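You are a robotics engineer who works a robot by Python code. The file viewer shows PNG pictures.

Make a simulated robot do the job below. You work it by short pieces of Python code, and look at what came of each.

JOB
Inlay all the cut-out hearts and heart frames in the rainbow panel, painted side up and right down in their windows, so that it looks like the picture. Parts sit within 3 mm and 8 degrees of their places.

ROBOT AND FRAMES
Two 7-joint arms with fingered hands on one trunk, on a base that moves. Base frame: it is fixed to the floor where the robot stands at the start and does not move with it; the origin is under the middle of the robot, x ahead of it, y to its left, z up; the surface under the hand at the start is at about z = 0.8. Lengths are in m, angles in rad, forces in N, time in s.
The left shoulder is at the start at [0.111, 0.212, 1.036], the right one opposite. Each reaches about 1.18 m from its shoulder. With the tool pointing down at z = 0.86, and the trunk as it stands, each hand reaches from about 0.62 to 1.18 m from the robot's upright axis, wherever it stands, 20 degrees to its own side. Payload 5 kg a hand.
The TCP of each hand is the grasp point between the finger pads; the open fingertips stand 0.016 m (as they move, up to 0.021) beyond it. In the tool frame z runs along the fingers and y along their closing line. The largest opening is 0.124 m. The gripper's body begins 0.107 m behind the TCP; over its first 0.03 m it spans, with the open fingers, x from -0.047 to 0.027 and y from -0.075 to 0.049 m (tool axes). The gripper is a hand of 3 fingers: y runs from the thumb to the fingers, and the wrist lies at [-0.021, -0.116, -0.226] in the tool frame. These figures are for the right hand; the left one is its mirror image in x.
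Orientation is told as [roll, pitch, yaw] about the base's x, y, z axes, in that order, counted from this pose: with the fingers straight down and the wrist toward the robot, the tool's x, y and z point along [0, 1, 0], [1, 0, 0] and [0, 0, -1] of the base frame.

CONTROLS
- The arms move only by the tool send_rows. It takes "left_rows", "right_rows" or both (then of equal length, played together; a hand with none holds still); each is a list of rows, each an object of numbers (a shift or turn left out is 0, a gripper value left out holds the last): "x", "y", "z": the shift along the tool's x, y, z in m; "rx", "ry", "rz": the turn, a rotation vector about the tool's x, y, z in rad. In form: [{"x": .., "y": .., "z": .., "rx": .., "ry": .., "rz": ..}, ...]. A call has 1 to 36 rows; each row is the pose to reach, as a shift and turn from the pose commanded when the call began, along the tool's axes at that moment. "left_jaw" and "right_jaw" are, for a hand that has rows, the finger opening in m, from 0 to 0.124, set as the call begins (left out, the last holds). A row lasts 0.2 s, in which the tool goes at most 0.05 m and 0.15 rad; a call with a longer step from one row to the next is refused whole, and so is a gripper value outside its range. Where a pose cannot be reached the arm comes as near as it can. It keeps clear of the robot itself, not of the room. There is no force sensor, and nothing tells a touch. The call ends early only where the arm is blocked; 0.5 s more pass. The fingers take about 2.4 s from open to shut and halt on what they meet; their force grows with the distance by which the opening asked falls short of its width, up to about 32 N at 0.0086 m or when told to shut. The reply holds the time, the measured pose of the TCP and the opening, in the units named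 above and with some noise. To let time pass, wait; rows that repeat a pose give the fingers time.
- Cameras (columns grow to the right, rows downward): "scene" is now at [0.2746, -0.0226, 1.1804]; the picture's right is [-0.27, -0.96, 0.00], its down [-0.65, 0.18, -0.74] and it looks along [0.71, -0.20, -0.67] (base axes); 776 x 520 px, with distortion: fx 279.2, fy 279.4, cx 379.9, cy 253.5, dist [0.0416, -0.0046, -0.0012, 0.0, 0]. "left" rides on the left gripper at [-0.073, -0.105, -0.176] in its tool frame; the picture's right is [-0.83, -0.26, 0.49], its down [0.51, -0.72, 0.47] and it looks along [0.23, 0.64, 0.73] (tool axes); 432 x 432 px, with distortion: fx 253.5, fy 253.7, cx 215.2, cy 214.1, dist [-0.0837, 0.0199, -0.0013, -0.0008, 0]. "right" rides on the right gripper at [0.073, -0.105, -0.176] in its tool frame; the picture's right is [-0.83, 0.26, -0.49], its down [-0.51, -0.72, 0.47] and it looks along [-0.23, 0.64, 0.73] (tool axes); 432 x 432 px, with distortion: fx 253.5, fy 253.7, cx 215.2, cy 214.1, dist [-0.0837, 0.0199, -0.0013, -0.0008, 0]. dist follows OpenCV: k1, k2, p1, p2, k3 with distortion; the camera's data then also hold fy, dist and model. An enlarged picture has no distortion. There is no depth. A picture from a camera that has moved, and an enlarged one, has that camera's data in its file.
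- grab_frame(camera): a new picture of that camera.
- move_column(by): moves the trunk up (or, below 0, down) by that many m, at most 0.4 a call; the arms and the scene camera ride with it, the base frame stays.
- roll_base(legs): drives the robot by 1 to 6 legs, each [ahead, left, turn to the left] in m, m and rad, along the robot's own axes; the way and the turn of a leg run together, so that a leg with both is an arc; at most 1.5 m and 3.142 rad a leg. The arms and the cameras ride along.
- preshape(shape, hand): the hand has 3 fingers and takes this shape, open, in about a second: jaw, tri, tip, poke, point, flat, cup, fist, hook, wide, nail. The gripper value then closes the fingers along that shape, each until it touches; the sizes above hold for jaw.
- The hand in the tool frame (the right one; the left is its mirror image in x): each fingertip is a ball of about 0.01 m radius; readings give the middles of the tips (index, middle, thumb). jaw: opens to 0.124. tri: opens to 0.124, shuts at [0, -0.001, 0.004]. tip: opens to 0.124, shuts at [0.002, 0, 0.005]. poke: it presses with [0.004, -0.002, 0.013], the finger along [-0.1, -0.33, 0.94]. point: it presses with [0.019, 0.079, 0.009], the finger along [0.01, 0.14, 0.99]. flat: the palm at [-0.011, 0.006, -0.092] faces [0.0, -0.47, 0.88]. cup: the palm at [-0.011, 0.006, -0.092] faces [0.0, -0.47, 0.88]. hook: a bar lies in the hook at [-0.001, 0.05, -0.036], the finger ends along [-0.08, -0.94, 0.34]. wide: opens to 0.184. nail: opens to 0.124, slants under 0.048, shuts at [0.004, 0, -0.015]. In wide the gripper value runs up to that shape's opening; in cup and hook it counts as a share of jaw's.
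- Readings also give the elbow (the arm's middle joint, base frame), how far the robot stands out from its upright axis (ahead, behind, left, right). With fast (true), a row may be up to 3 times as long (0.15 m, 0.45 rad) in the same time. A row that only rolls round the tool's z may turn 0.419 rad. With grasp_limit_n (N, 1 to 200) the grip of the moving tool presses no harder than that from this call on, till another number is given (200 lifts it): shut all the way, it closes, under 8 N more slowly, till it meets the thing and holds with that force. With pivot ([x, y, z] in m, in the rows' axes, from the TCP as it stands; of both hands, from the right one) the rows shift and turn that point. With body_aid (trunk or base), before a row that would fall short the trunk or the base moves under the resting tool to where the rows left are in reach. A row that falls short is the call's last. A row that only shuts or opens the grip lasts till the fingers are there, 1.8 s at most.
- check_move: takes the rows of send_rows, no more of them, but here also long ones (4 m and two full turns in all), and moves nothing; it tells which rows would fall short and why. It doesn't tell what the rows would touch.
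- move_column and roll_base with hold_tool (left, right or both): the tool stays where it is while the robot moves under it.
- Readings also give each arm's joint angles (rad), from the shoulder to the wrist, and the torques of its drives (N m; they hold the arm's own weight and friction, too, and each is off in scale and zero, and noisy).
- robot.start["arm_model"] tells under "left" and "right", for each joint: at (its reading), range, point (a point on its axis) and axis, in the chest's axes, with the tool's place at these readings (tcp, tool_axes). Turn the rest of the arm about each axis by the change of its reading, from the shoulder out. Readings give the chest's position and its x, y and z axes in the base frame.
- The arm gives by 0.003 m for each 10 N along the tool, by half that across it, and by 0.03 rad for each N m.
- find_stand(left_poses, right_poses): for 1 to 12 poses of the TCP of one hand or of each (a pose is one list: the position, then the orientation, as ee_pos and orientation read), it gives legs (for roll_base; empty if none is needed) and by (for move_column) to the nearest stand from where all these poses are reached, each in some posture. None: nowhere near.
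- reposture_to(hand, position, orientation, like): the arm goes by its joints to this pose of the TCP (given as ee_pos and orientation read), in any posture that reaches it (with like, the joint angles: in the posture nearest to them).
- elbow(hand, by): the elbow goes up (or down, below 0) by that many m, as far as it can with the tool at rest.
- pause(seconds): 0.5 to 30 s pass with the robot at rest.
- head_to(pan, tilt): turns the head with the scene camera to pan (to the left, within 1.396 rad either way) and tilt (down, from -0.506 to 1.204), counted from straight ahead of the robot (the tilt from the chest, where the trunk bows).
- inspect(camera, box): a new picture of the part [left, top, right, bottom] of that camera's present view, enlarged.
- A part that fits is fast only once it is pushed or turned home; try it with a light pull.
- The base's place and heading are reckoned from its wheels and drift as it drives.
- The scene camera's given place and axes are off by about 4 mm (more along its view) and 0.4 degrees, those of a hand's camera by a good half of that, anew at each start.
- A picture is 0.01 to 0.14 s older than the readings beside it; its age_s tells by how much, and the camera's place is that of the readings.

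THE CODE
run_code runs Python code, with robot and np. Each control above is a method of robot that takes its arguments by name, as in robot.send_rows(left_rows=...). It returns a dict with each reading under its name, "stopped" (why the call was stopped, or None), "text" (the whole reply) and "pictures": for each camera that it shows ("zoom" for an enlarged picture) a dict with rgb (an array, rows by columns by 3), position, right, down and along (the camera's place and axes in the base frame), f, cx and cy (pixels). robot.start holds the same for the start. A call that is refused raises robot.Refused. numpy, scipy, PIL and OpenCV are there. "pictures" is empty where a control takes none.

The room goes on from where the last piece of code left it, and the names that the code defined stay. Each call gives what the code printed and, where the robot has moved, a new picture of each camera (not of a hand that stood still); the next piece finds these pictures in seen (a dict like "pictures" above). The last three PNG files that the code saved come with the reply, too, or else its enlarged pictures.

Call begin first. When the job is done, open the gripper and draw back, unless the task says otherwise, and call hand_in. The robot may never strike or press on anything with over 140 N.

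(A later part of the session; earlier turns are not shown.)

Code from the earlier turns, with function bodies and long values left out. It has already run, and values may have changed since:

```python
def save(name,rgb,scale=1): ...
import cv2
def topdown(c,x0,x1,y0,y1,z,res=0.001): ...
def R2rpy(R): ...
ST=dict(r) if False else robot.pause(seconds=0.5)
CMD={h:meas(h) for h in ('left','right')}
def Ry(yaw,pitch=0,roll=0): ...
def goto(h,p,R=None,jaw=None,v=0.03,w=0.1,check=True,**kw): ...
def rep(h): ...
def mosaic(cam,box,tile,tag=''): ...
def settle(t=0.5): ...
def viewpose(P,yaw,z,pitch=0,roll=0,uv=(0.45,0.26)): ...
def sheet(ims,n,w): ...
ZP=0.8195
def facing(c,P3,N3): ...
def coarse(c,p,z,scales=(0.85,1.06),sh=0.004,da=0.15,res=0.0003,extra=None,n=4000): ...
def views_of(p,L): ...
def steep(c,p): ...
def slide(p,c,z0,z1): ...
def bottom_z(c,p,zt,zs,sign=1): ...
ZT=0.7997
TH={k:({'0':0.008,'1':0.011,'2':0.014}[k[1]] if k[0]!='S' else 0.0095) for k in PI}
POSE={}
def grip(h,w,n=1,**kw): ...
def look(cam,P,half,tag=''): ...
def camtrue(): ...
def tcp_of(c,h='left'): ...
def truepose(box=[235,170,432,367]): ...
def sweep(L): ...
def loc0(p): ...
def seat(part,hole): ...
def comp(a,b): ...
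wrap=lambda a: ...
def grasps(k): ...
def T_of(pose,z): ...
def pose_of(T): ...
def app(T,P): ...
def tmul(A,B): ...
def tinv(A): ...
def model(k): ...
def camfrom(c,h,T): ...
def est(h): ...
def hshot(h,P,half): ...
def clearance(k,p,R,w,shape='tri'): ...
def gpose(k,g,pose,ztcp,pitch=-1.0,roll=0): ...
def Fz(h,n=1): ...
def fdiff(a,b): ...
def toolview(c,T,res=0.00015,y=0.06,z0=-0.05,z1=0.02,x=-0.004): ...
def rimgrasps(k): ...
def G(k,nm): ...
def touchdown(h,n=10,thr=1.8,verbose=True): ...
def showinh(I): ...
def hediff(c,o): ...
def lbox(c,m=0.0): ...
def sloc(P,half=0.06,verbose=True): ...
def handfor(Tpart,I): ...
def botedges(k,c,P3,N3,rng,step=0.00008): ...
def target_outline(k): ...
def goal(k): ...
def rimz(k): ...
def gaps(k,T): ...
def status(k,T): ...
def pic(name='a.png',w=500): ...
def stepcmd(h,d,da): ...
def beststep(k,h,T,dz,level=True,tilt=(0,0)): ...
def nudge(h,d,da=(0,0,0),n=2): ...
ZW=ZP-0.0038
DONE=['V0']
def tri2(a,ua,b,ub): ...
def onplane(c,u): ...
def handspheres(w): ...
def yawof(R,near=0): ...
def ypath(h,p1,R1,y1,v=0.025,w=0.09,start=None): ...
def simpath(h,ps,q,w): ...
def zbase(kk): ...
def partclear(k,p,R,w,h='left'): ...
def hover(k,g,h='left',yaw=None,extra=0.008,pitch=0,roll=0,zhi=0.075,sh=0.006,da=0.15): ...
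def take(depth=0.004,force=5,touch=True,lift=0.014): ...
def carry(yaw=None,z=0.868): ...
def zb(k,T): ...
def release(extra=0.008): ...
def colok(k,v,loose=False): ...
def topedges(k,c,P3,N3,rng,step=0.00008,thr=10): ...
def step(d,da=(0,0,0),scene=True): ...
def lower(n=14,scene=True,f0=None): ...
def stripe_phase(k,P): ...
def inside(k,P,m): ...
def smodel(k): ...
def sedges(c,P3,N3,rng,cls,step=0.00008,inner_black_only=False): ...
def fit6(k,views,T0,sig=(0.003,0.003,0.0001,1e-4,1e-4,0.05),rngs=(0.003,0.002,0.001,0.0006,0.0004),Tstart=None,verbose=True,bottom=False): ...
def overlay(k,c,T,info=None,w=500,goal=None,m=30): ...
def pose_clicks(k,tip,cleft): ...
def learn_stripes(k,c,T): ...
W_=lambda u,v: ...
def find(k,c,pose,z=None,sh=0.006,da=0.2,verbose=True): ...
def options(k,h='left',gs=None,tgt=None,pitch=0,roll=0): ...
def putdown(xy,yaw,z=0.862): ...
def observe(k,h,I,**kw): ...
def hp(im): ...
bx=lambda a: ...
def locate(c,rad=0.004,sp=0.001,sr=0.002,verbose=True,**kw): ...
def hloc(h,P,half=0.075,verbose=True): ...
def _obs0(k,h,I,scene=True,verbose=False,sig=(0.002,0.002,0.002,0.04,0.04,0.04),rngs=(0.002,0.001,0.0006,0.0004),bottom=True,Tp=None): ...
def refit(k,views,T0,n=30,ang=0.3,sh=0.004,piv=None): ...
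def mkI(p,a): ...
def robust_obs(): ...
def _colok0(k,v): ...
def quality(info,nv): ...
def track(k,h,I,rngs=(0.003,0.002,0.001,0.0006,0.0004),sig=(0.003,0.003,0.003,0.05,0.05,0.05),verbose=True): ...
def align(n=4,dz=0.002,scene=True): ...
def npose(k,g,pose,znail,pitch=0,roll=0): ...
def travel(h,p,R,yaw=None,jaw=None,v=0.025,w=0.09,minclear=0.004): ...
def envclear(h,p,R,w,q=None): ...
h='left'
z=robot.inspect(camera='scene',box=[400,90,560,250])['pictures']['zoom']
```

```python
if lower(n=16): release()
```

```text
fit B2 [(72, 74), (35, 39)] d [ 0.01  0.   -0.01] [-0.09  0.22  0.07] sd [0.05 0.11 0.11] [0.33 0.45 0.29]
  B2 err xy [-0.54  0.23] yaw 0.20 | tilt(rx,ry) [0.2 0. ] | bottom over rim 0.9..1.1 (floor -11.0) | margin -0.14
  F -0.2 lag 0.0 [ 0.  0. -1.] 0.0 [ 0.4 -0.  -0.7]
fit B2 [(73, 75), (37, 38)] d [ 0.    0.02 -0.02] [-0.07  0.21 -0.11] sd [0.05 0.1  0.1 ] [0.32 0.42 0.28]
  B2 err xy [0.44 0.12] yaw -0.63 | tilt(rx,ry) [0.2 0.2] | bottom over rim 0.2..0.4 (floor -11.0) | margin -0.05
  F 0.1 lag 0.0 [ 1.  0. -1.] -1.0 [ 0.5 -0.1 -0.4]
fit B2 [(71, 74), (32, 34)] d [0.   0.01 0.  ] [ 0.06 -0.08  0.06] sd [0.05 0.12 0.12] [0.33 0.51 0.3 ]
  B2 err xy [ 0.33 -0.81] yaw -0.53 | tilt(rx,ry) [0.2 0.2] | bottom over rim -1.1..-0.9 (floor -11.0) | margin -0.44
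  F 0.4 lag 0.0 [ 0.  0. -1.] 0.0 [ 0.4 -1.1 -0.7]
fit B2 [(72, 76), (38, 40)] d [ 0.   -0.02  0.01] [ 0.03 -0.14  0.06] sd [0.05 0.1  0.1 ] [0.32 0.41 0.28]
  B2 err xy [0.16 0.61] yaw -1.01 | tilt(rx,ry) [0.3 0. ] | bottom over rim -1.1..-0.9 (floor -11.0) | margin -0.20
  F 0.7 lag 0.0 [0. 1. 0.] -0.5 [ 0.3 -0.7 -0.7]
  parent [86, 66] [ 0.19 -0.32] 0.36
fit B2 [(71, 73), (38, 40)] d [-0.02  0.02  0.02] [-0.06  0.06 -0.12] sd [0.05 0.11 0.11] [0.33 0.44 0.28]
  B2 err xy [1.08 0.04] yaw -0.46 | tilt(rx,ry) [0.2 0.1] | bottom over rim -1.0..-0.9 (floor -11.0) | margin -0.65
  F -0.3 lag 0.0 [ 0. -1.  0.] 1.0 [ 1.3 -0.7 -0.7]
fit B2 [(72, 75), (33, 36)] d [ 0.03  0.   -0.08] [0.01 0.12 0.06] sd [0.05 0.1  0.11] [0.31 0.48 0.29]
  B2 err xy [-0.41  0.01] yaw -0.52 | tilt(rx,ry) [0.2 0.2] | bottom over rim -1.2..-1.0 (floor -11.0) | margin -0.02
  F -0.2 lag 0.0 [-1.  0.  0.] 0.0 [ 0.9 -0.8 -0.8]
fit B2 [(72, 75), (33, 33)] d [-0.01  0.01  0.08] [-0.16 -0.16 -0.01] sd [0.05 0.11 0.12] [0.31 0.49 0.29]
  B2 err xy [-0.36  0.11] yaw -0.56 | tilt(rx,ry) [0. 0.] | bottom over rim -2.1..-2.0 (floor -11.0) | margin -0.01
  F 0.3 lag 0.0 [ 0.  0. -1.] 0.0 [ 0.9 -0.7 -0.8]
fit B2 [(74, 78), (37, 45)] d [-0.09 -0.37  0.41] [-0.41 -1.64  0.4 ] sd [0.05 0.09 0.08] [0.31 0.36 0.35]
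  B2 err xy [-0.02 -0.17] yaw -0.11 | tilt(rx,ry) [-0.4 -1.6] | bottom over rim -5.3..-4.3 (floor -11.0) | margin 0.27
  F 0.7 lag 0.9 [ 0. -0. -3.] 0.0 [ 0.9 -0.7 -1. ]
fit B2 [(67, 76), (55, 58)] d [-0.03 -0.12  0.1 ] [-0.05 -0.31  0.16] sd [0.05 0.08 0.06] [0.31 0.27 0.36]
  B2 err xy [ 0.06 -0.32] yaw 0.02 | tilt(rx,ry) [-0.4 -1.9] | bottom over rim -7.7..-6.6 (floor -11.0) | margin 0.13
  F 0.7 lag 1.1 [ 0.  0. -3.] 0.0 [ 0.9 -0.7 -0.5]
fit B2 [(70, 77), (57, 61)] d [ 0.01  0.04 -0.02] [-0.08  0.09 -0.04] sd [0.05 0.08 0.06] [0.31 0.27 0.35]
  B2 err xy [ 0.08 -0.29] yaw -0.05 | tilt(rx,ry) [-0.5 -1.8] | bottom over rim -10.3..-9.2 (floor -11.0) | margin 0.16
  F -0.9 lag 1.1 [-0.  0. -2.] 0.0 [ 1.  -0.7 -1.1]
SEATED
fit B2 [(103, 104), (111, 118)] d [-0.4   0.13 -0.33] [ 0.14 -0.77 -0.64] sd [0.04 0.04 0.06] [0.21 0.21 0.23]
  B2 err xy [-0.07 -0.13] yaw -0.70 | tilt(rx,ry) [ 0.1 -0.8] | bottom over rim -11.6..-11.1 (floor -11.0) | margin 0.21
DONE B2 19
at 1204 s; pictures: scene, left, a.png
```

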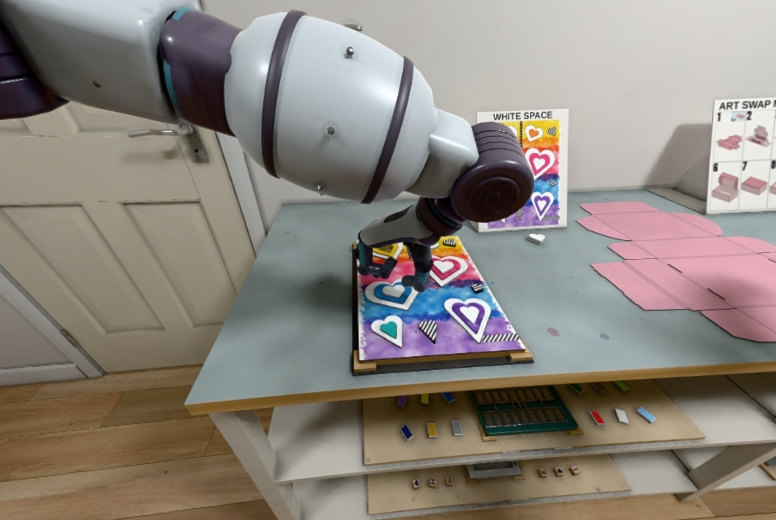

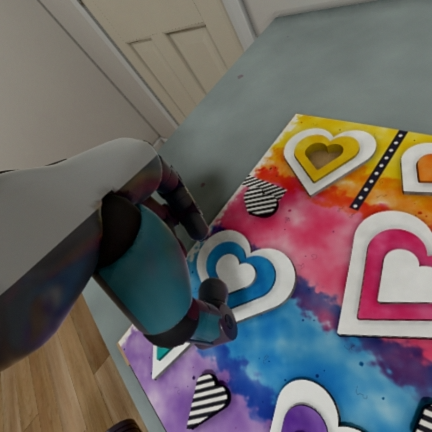

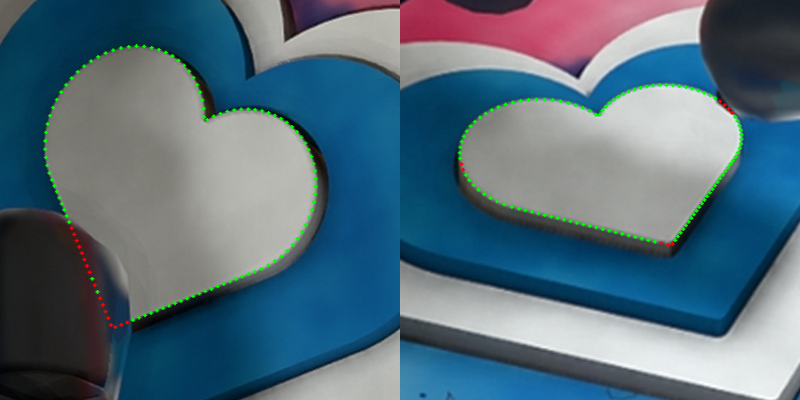

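```python
k='Y2'; g=G(k,'Lthumb'); w=g['w']+0.005
p,R=npose(k,g,POSE[k],ZT+TH[k]-0.004,0,0); print(p,np.degrees(R2rpy(R)))
for dz in (0,0.02,0.04,0.06,0.075): print(dz, np.round(envclear(h,p+[0,0,dz],R,w),3))
goto(h,np.r_[CMD[h][0][:2],0.875],v=0.012)
travel(h,[0.76,-0.25,0.875],Ry(-45),-45,jaw=w)
travel(h,np.r_[p[0]-0.045,p[1],0.87],R,-48,jaw=w); settle(); rep(h)
```

```text
[ 0.88580786 -0.39672974  0.805     ] [  0.           0.         -48.26020523]
0 [0.216 0.014]
0.02 [0.216 0.024]
0.04 [0.216 0.033]
0.06 [0.216 0.043]
0.075 [0.216 0.05 ]
left p [ 0.8427 -0.3958  0.8708] rpy [  0.3  -0.1 -48. ] err mm [1.9 0.9 0.8] deg [ 0.11 -0.29  0.3 ] w 0.0361 q [2.386, -0.169, -1.63, 1.004, 1.482, -0.967, 0.408] chest [0.0963, 0.0007, 1.042]
at 1212 s; pictures: scene, left
```

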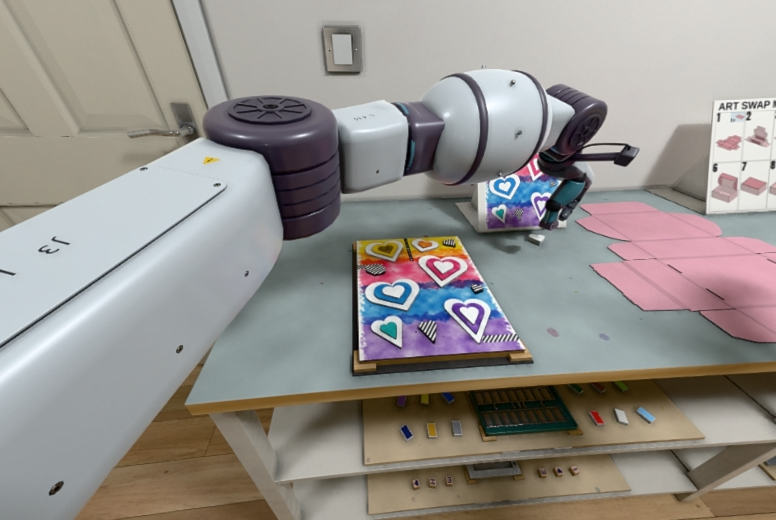

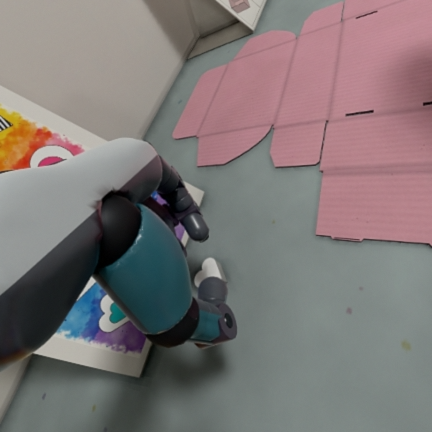

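```python
hover('Y2','Lthumb',yaw=-48,extra=0.005,zhi=0.055)
z=robot.inspect(camera='scene',box=[470,130,610,260])['pictures']['zoom']; save('b.png',z['rgb'])
```

```text
clear [(161.0, 'panel'), (136.0, 'panel'), (208.1, 'panel'), (225.9, 'panel')] [0.216 0.014]
fit Y2 [(66, 85)] d [ 0.09  0.11 -0.02] [ 0.    0.   -0.12] sd [0.09 0.06 0.1 ] [0.01 0.01 0.33]
moved [-0.6 -0.2] -0.1 dz -0.5 inl 67
at 1215 s; pictures: scene, left, a.png, b.png
```

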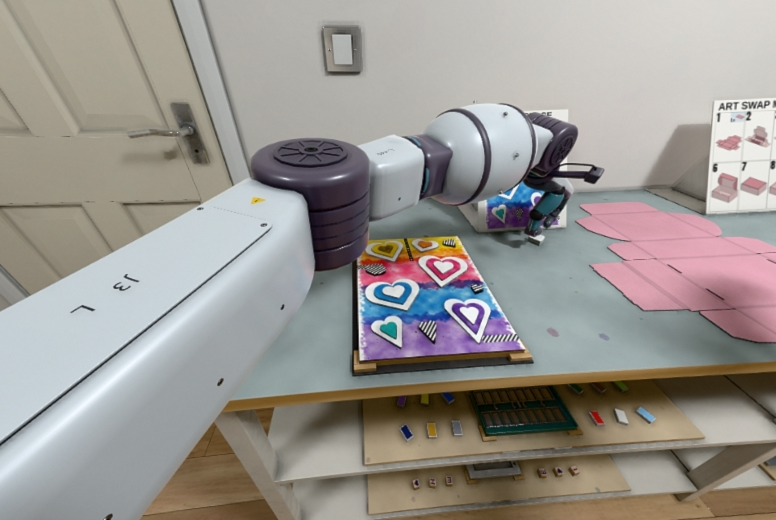

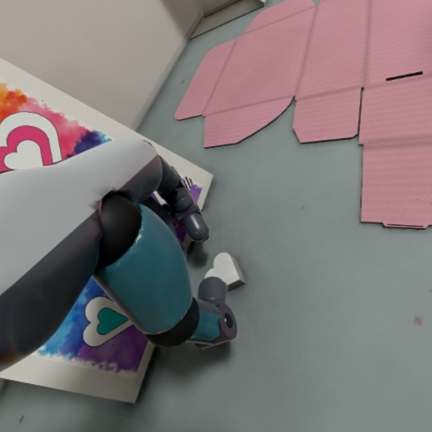

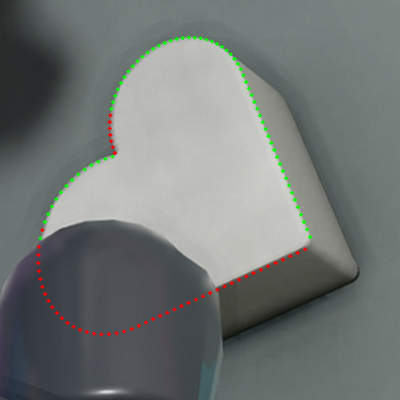

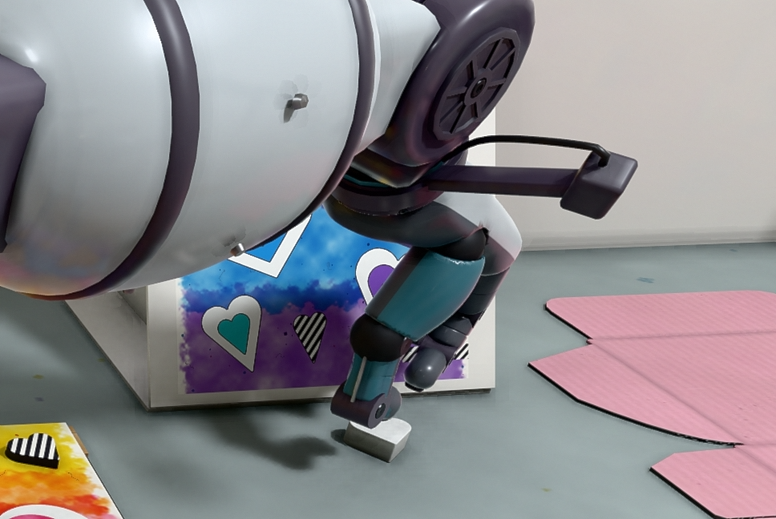

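```python
take(force=5,depth=0.0042,touch=False)
```

```text
width 0.0221 [[-0.0048, 0.0199, -0.014], [0.0118, -0.0039, -0.0683], [-0.0032, -0.0251, -0.0157]] F 2.4
fit Y2 [(75, 84)] d [-0.93  0.39 -1.14] [-0.15  0.64 -2.73] sd [0.44 0.11 0.62] [0.59 0.51 0.31]
  inhand [-1.08 -4.15  6.71] [-0.23  0.62 39.77]
fit Y2 [(80, 81)] d [ 0.21 -0.09 -0.33] [ 0.05 -0.31  0.01] sd [0.42 0.12 0.59] [0.6  0.52 0.31]
  inhand [-0.42 -3.37  8.06] [ 0.79  0.67 39.88]
width 0.0219 part bottom z 11.0
at 1225 s; pictures: scene, left, a.png
```

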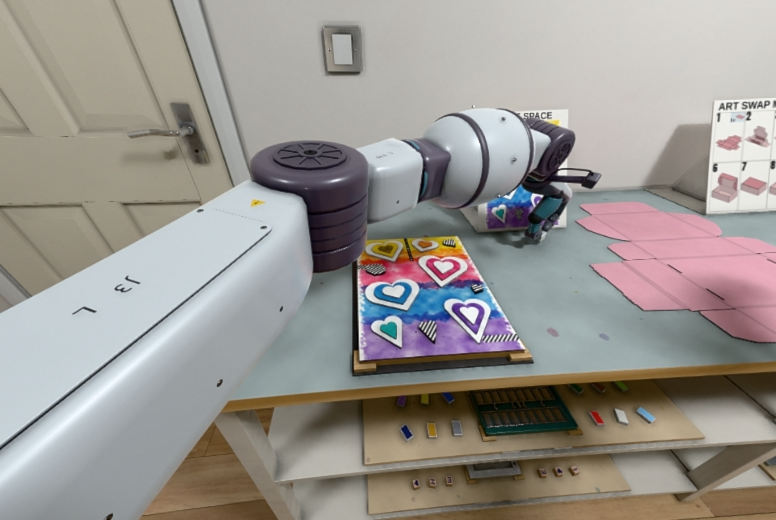

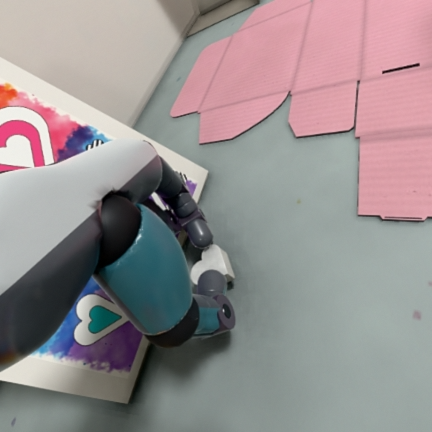

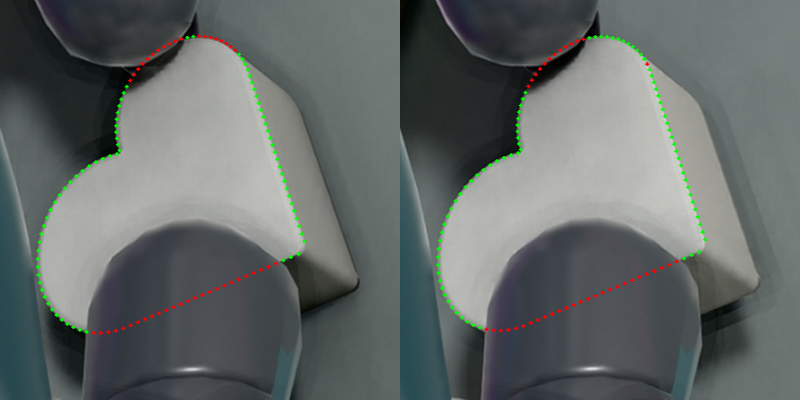

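```python
goto(h,CMD[h][0]+[-0.015,0,0.02],v=0.008)
goto(h,np.r_[CMD[h][0][:2]+[-0.04,0.0],0.868],v=0.012)
carry(yaw=-24); align()
```

```text
put at [ 0.819 -0.019  0.849] [ -0.2  -1.  -21. ]
fit Y2 [(55, 61)] d [-0.86  0.01  0.22] [ 0.63  0.67 -0.33] sd [0.53 0.22 0.66] [1.3  0.93 1.03]
  retrack 55 -> 55
  inhand [-0.64 -4.38  7.82] [ 1.6   1.11 39.57]
  (poor fit 0.72)
fit Y2 [(40, 47), (21, 26), (27, 27), (12, 25)] d [ 0.13 -0.04  0.04] [0.42 0.11 0.3 ] sd [0.22 0.06 0.23] [0.47 0.37 0.34]
  Y2 err xy [-0.73  0.24] yaw 0.42 | tilt(rx,ry) [0.4 0.2] | bottom over rim 14.1..14.4 (floor -11.0) | margin -0.36
  step [  1.   0. -12.] [ 0.   0.  -0.5] -> margin 0.05
fit Y2 [(69, 74), (36, 38), (26, 26), (14, 25)] d [-0.37 -0.03  0.55] [-0.38 -0.46  0.13] sd [0.2  0.05 0.23] [0.33 0.35 0.26]
  Y2 err xy [-0.31  0.15] yaw -0.01 | tilt(rx,ry) [-0.  -0.2] | bottom over rim 2.4..2.5 (floor -11.0) | margin 0.11
  step [0. 0. 0.] [0. 0. 0.] -> margin 0.11
at 1237 s; pictures: scene, left, a.png
```

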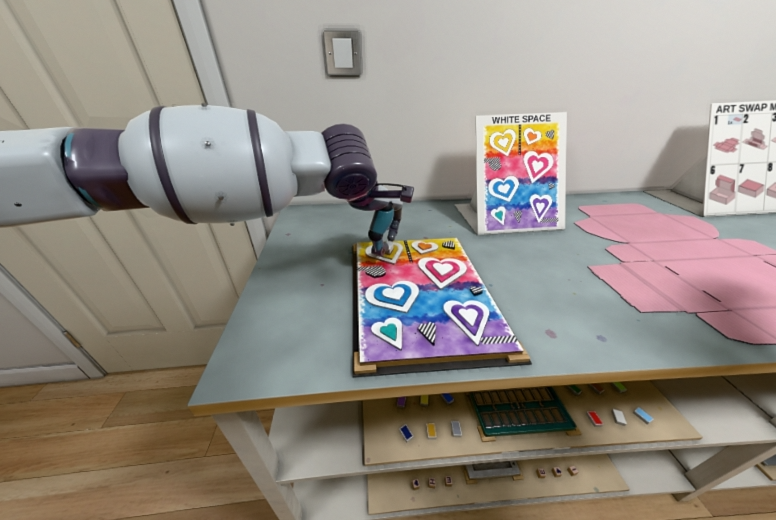

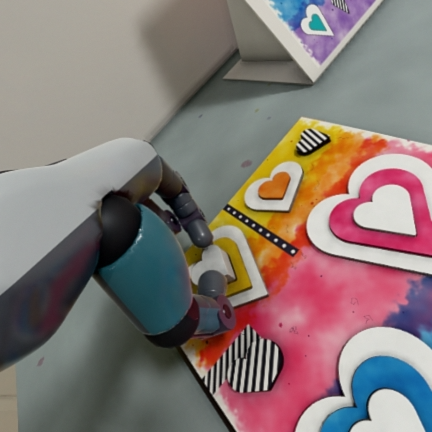

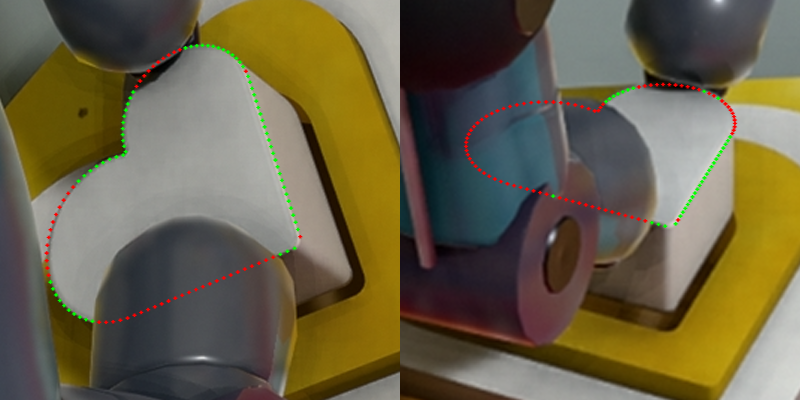

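```python
if lower(n=16): release()
```

```text
fit Y2 [(75, 82), (40, 41)] d [-0.08 -0.04 -0.01] [-0.96 -0.19 -0.01] sd [0.19 0.05 0.2 ] [0.37 0.33 0.28]
  Y2 err xy [-0.33 -0.07] yaw -0.04 | tilt(rx,ry) [-1.  -0.4] | bottom over rim 1.2..1.9 (floor -11.0) | margin 0.18
  F -0.7 lag 0.0 [ 0.  0. -1.] 0.0 [-0.2 -0.4 -0.7]
fit Y2 [(79, 81), (41, 45)] d [-0.1 -0.   0.1] [-0.2   0.12  0.1 ] sd [0.21 0.05 0.21] [0.35 0.35 0.28]
  Y2 err xy [-0.45 -0.12] yaw 0.07 | tilt(rx,ry) [-1.2 -0.3] | bottom over rim 0.1..0.9 (floor -11.0) | margin 0.11
  F -0.6 lag 0.0 [ 0.  0. -1.] 0.0 [-0.2 -0.4 -0.8]
fit Y2 [(79, 82), (40, 48)] d [-0.03  0.02 -0.01] [0.03 0.05 0.06] sd [0.21 0.05 0.21] [0.33 0.34 0.27]
  Y2 err xy [-0.37 -0.04] yaw 0.10 | tilt(rx,ry) [-1.1 -0.2] | bottom over rim -0.9..-0.2 (floor -11.0) | margin 0.13
  F -0.4 lag 0.0 [ 0.  0. -1.] 0.0 [-0.2 -0.4 -0.9]
fit Y2 [(83, 84), (43, 48)] d [ 0.04 -0.   -0.02] [-0.03 -0.05 -0.05] sd [0.2  0.05 0.21] [0.32 0.34 0.26]
  Y2 err xy [-0.26 -0.02] yaw 0.05 | tilt(rx,ry) [-1.2 -0.3] | bottom over rim -2.0..-1.3 (floor -11.0) | margin 0.23
  F -0.5 lag 0.0 [ 0.  0. -1.] 0.0 [-0.1 -0.4 -0.9]
fit Y2 [(80, 82), (42, 51)] d [ 0.21  0.04 -0.24] [ 0.16 -0.01 -0.05] sd [0.19 0.04 0.19] [0.3  0.3  0.25]
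  Y2 err xy [0.01 0.04] yaw 0.01 | tilt(rx,ry) [-1.  -0.3] | bottom over rim -3.4..-2.7 (floor -11.0) | margin 0.41
  F -0.4 lag 0.0 [ 0.  0. -1.] 0.0 [-0.  -0.4 -1.1]
fit Y2 [(83, 84), (50, 52)] d [-0.03 -0.01  0.07] [-0.02 -0.12 -0.04] sd [0.17 0.04 0.17] [0.3  0.31 0.25]
  Y2 err xy [ 0.09 -0.23] yaw -0.02 | tilt(rx,ry) [-1.  -0.4] | bottom over rim -5.8..-5.1 (floor -11.0) | margin 0.21
  F -0.3 lag 0.1 [-0. -0. -3.] 0.0 [ 0.1 -0.6 -0.6]
  parent [70, 82] [0.27 0.18] 0.51
fit Y2 [(83, 84), (51, 52)] d [-0.16 -0.03  0.05] [-0.17 -0.02  0.07] sd [0.17 0.04 0.18] [0.29 0.32 0.25]
  Y2 err xy [ 0.06 -0.15] yaw -0.46 | tilt(rx,ry) [-1.2 -0.4] | bottom over rim -8.2..-7.4 (floor -11.0) | margin 0.26
  F 0.1 lag 0.2 [-0.  0. -3.] 0.0 [ 0.5 -0.3  0.1]
fit Y2 [(84, 85), (52, 56)] d [ 0.03  0.02 -0.03] [-0.18  0.08 -0.06] sd [0.17 0.04 0.18] [0.29 0.31 0.25]
  Y2 err xy [ 0.11 -0.18] yaw -0.55 | tilt(rx,ry) [-1.4 -0.3] | bottom over rim -10.8..-9.9 (floor -11.0) | margin 0.21
  F -0.6 lag 0.2 [-0.  0. -2.] 0.0 [ 0.5 -0.3 -0.4]
SEATED
fit Y2 [(80, 81), (95, 96)] d [-0.45  0.22  0.03] [ 0.08  0.15 -0.26] sd [0.1  0.04 0.1 ] [0.3  0.2  0.23]
  Y2 err xy [-0.4   0.08] yaw -0.71 | tilt(rx,ry) [0.1 0.2] | bottom over rim -11.0..-10.9 (floor -11.0) | margin -0.10
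DONE Y2 20
at 1247 s; pictures: scene, left, a.png
```

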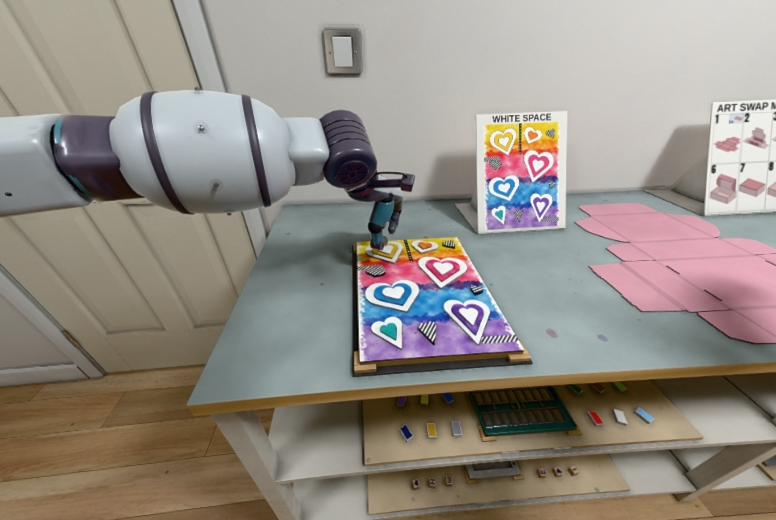

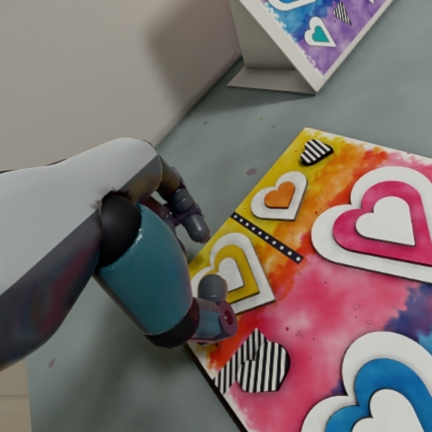

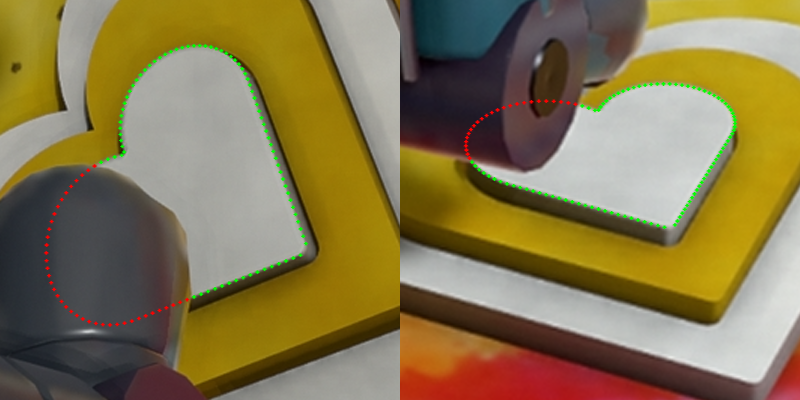

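```python
goto(h,np.r_[CMD[h][0][:2],0.90],v=0.015)
travel(h,[0.74,0.12,0.93],Ry(-24),-24); settle()
a=robot.inspect(camera='scene',box=[335,225,545,385])['pictures']['zoom']; save('a.png',a['rgb'])
b=robot.inspect(camera='scene',box=[455,105,585,240])['pictures']['zoom']; save('b.png',b['rgb'])
```

```text
at 1252 s; pictures: scene, left, a.png, b.png
```

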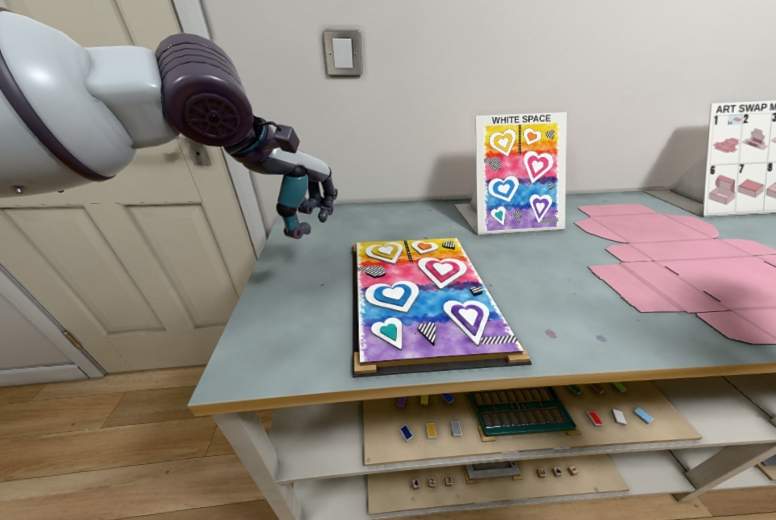

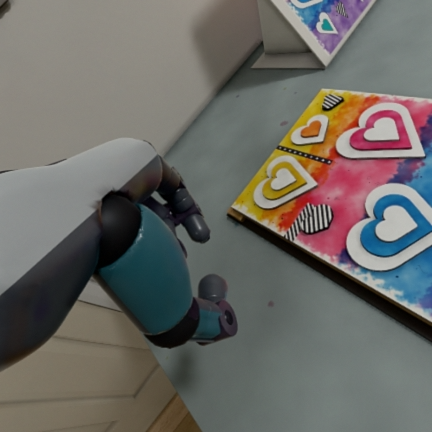

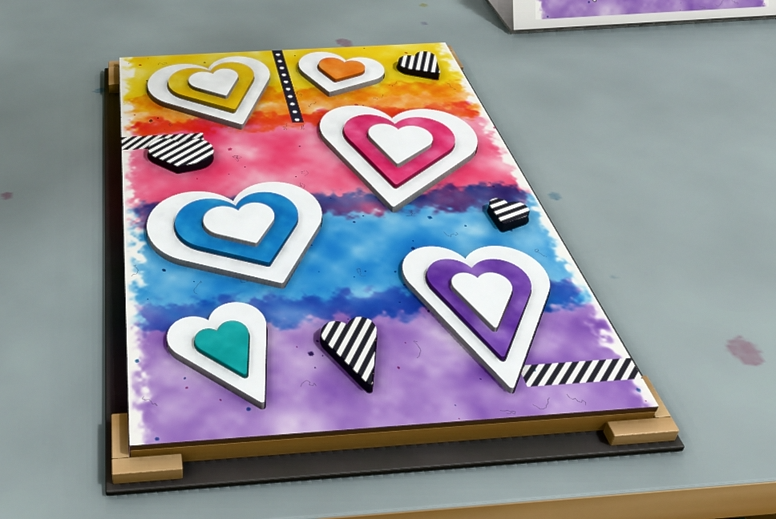

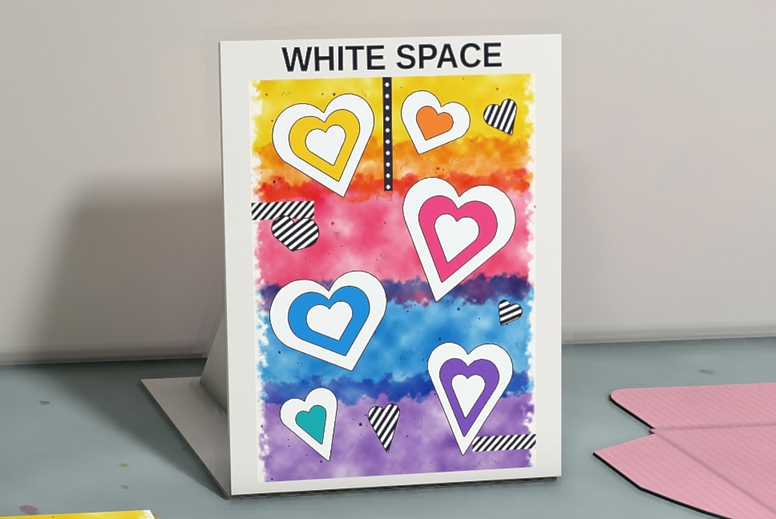

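```python
print({k:round(TH[k]*1000,2) for k in DONE})
m=mosaic('scene',[335,225,545,385],110)
td=topdown(m,0.535,0.885,-0.215,0.045,ZP+0.005,res=0.0004); save('a.png',td)
```

```text
{'V0': 8.0, 'P0': 8.0, 'O0': 8.0, 'T0': 8.0, 'Y0': 8.0, 'B0': 8.0, 'S3': 9.5, 'S2': 9.5, 'S4': 9.5, 'B1': 11.0, 'V1': 11.0, 'T1': 11.0, 'P1': 11.0, 'Y1': 11.0, 'S1': 9.5, 'O1': 11.0, 'V2': 14.0, 'P2': 14.0, 'B2': 14.0, 'Y2': 14.0}
at 1252 s; pictures: a.png
```

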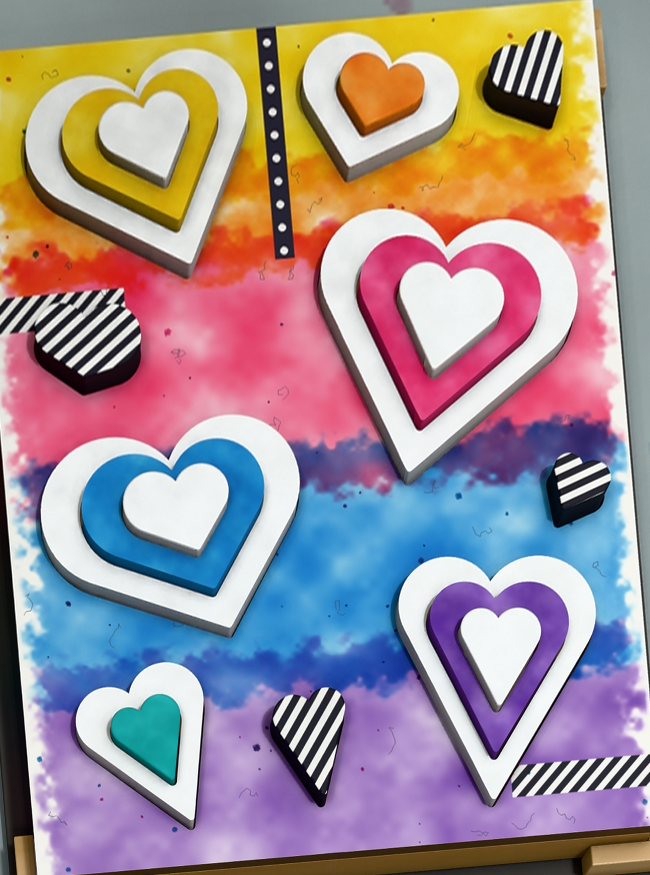

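```python
import io,contextlib
SURV={}
def survey(groups,yaw=-24,z=0.875):
    ims=[]
    for grp in groups:
        P=np.r_[POSE[grp[0]][:2],ZP+0.005]; p,R=viewpose(P,yaw,z)
        travel(h,p,R,yaw); settle()
        for k in grp:
            buf=io.StringIO()
            with contextlib.redirect_stdout(buf):
                T,_=observe(k,h,None,Tp=T_of(POSE[k],ZW),bottom=False,sig=(0.002,0.002,0.003,0.05,0.05,0.04),rngs=(0.002,0.001,0.0006,0.0004))
            _,views,_,info=observe.last
            zz=zb(k,T)-(ZW-rimz(k))*1000; e=pose_of(T)-goal(k)
            SURV[k]=(T,zz.min(),zz.max())
            print(k,'xy',(e[:2]*1000).round(1),'yaw %.1f'%wrap(np.degrees(e[2])),'tilt %.1f'%np.degrees(np.arccos(T[1][2,2])),'over floor %.1f..%.1f'%(zz.min(),zz.max()),[(int(i[0].sum()),int(i[2].sum())) for i in info])
        ims.append(cv2.resize(np.asarray(views[0]['rgb']),(400,400)))
    save('a.png',sheet(ims,3,400))
survey([['Y0','Y1','Y2'],['O0','O1'],['S1'],['P0','P1','P2'],['S2']])
print({k:POSE[k].round(3) for k in ('S1','S2','S3','S4')})
```

```text
Y0 xy [ 0.2 -0.5] yaw 0.2 tilt 0.1 over floor -0.1..0.1 [(174, 183), (170, 170)]
Y1 xy [ 0.3 -0.3] yaw 0.7 tilt 0.2 over floor -0.2..0.0 [(161, 201), (171, 175)]
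Y2 xy [-0.3  0.1] yaw -0.7 tilt 0.0 over floor -0.1..-0.1 [(116, 120), (119, 120)]
O0 xy [-0.   0.1] yaw 0.2 tilt 0.3 over floor -0.0..0.2 [(179, 183), (171, 174)]
O1 xy [-0.1 -0.3] yaw 0.3 tilt 0.8 over floor -0.3..0.1 [(114, 118), (107, 110)]
S1 xy [-0.4  0.1] yaw 2.5 tilt 0.6 over floor 0.3..0.6 [(138, 139), (132, 132), (53, 54), (47, 47), (0, 0), (0, 0), (85, 85), (85, 85)]
P0 xy [0.4 0.2] yaw -0.4 tilt 0.1 over floor -0.0..0.1 [(170, 174), (170, 171)]
P1 xy [ 0.2 -0.2] yaw -0.0 tilt 0.1 over floor -0.1..0.0 [(154, 179), (156, 164)]
P2 xy [ 0.  -0.1] yaw -1.5 tilt 0.3 over floor -0.2..-0.0 [(118, 118), (119, 120)]
S2 xy [-0.5 -0.4] yaw 2.0 tilt 0.5 over floor 0.3..0.6 [(179, 181), (168, 170), (43, 45), (32, 34), (0, 0), (0, 0), (136, 136), (136, 136)]
{'S1': array([ 0.845, -0.169,  0.52 ]), 'S2': array([ 0.742,  0.005, -0.121]), 'S3': array([ 0.684, -0.187, -0.41 ]), 'S4': array([ 0.587, -0.082,  0.273])}
at 1263 s; pictures: scene, left, a.png
```

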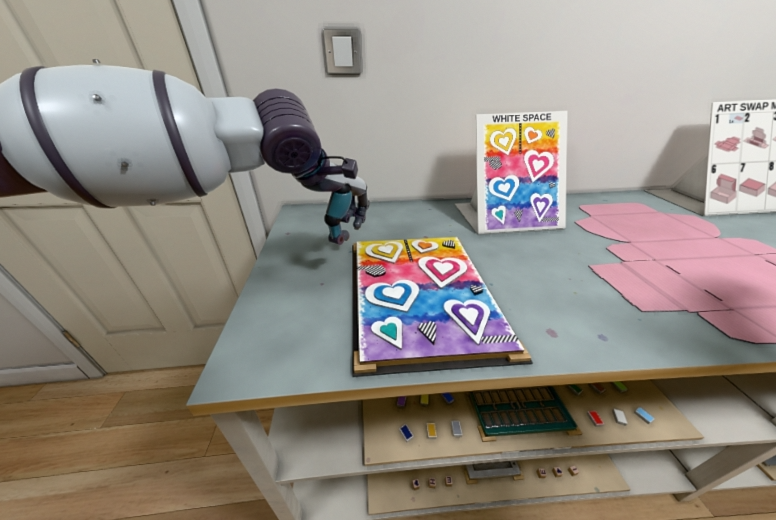

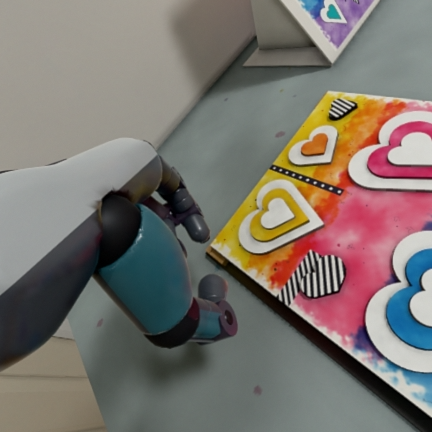

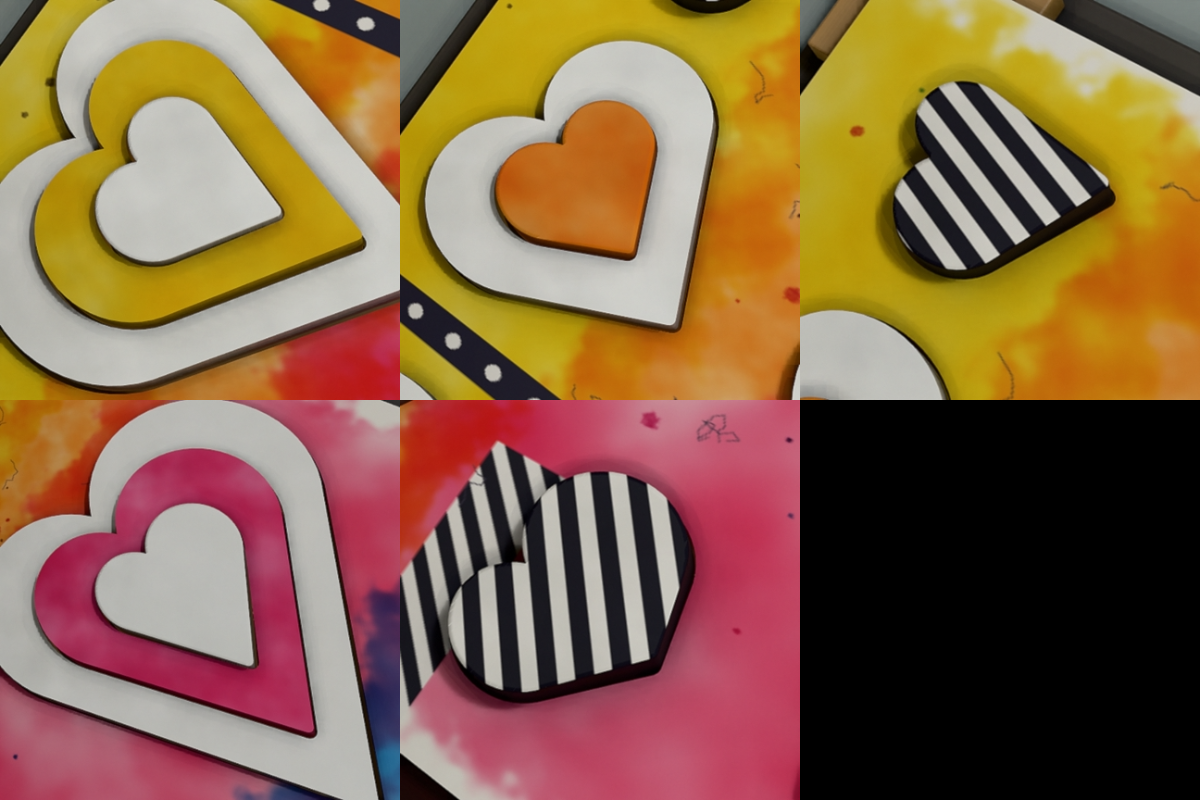

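```python
survey([['B0','B1','B2'],['S3'],['V0','V1','V2'],['S4'],['T0','T1']])
```

```text
B0 xy [0.  0.2] yaw -0.5 tilt 0.1 over floor -0.1..0.1 [(178, 184), (174, 174)]
B1 xy [ 0.  -0.3] yaw -0.2 tilt 0.2 over floor -0.1..0.2 [(161, 188), (165, 174)]
B2 xy [-0.1 -0.3] yaw -0.7 tilt 0.4 over floor -0.2..0.0 [(119, 120), (120, 120)]
S3 xy [0.3 0.1] yaw 0.2 tilt 0.5 over floor 0.4..0.6 [(83, 84), (75, 75), (39, 40), (31, 31), (0, 0), (0, 0), (44, 44), (44, 44)]
V0 xy [-0.4  0.5] yaw -0.1 tilt 0.2 over floor -0.2..0.1 [(172, 175), (169, 171)]
V1 xy [0.2 0.1] yaw -0.6 tilt 0.1 over floor -0.2..-0.0 [(143, 177), (153, 170)]
V2 xy [0.  0.1] yaw 0.5 tilt 0.4 over floor -0.1..0.1 [(118, 118), (120, 120)]
S4 xy [-0.4  0.4] yaw 0.6 tilt 0.3 over floor 0.4..0.6 [(164, 167), (158, 166), (61, 64), (55, 63), (0, 0), (0, 0), (103, 103), (103, 103)]
T0 xy [0.3 0.3] yaw 0.3 tilt 0.1 over floor 0.0..0.2 [(182, 195), (172, 173)]
T1 xy [-0.1  0.3] yaw -0.6 tilt 0.6 over floor -0.4..0.0 [(103, 117), (117, 119)]
at 1274 s; pictures: scene, left, a.png
```

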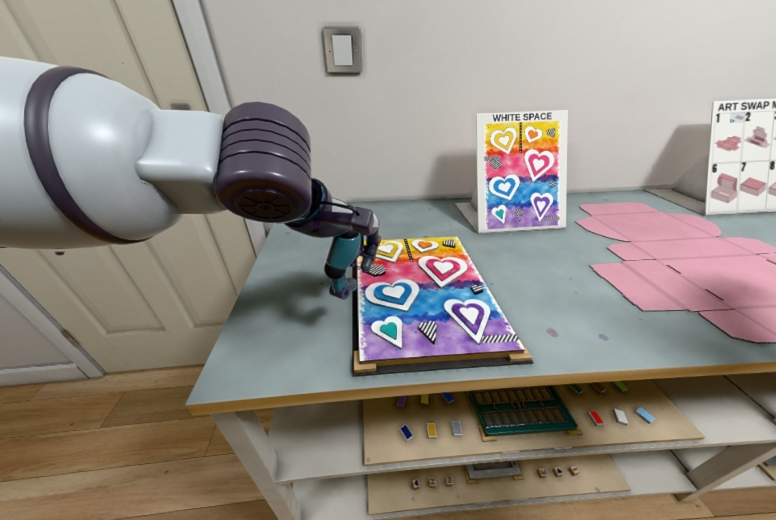

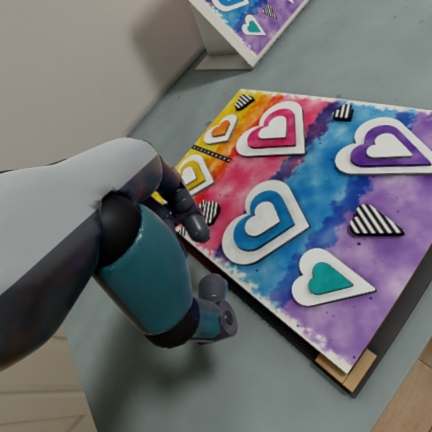

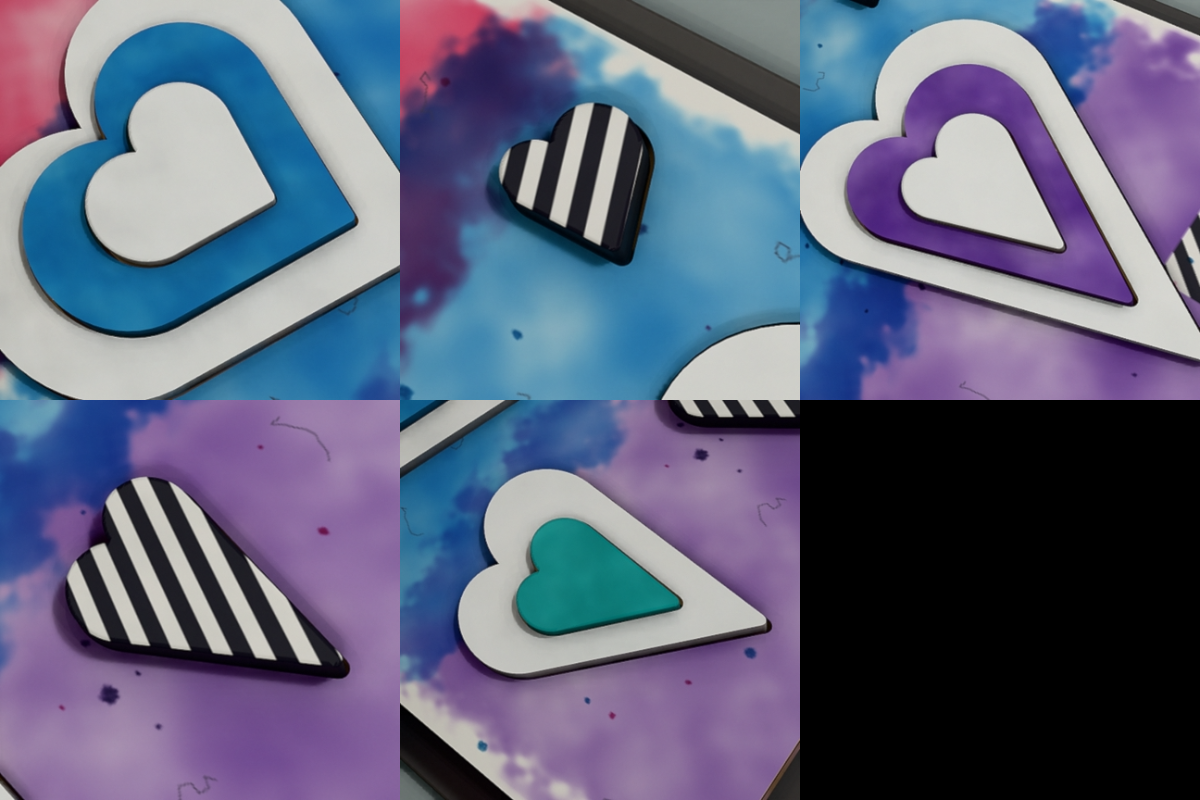

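```python
goto(h,np.r_[CMD[h][0][:2],0.95],v=0.02)
travel(h,[0.58,0.20,1.03],Ry(-10),-10,jaw=0.1); settle(); robot.pause(seconds=2); rep(h)
a=robot.inspect(camera='scene',box=[320,100,620,390])['pictures']['zoom']; save('a.png',a['rgb'])
print(ST['left_grip_width'],ST['right_grip_width'],ST['right_ee_pos'])
```

```text
left p [0.5783 0.2001 1.0292] rpy [-0.2 -0.5 -9.9] err mm [-1.7  0.1 -0.8] deg [-0.25 -0.42  0.14] w 0.1019 q [2.639, 1.161, -1.377, 2.353, 1.51, -1.513, 1.045] chest [0.0959, 0.0009, 1.042]
0.1019 0.1237 [0.55, -0.7189, 1.0509]
at 1281 s; pictures: scene, left, a.png
```

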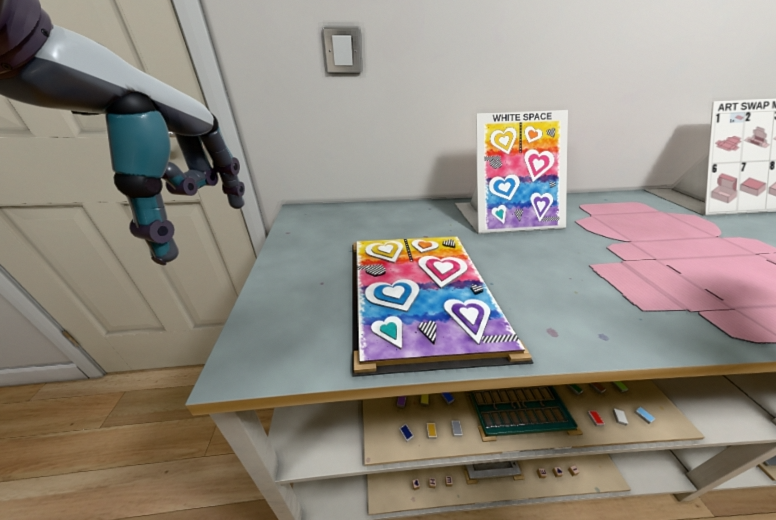

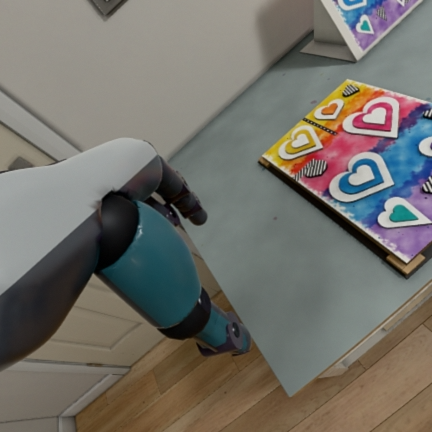

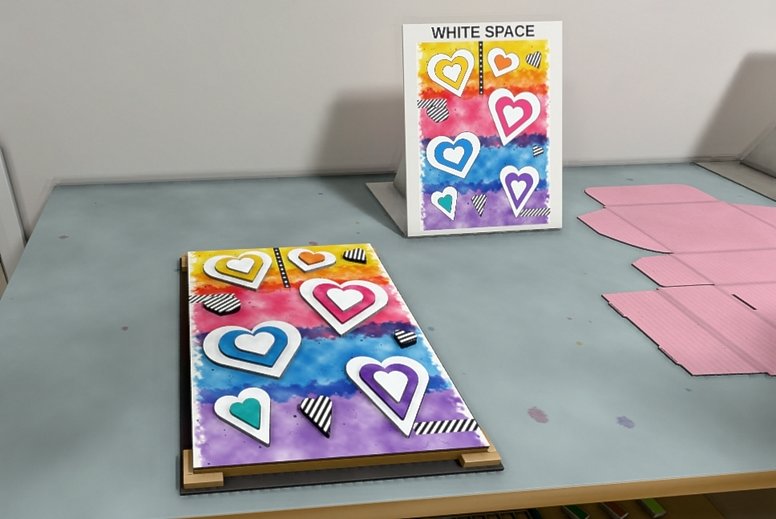

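Request:
hand_in()

```text
Handed in.
```

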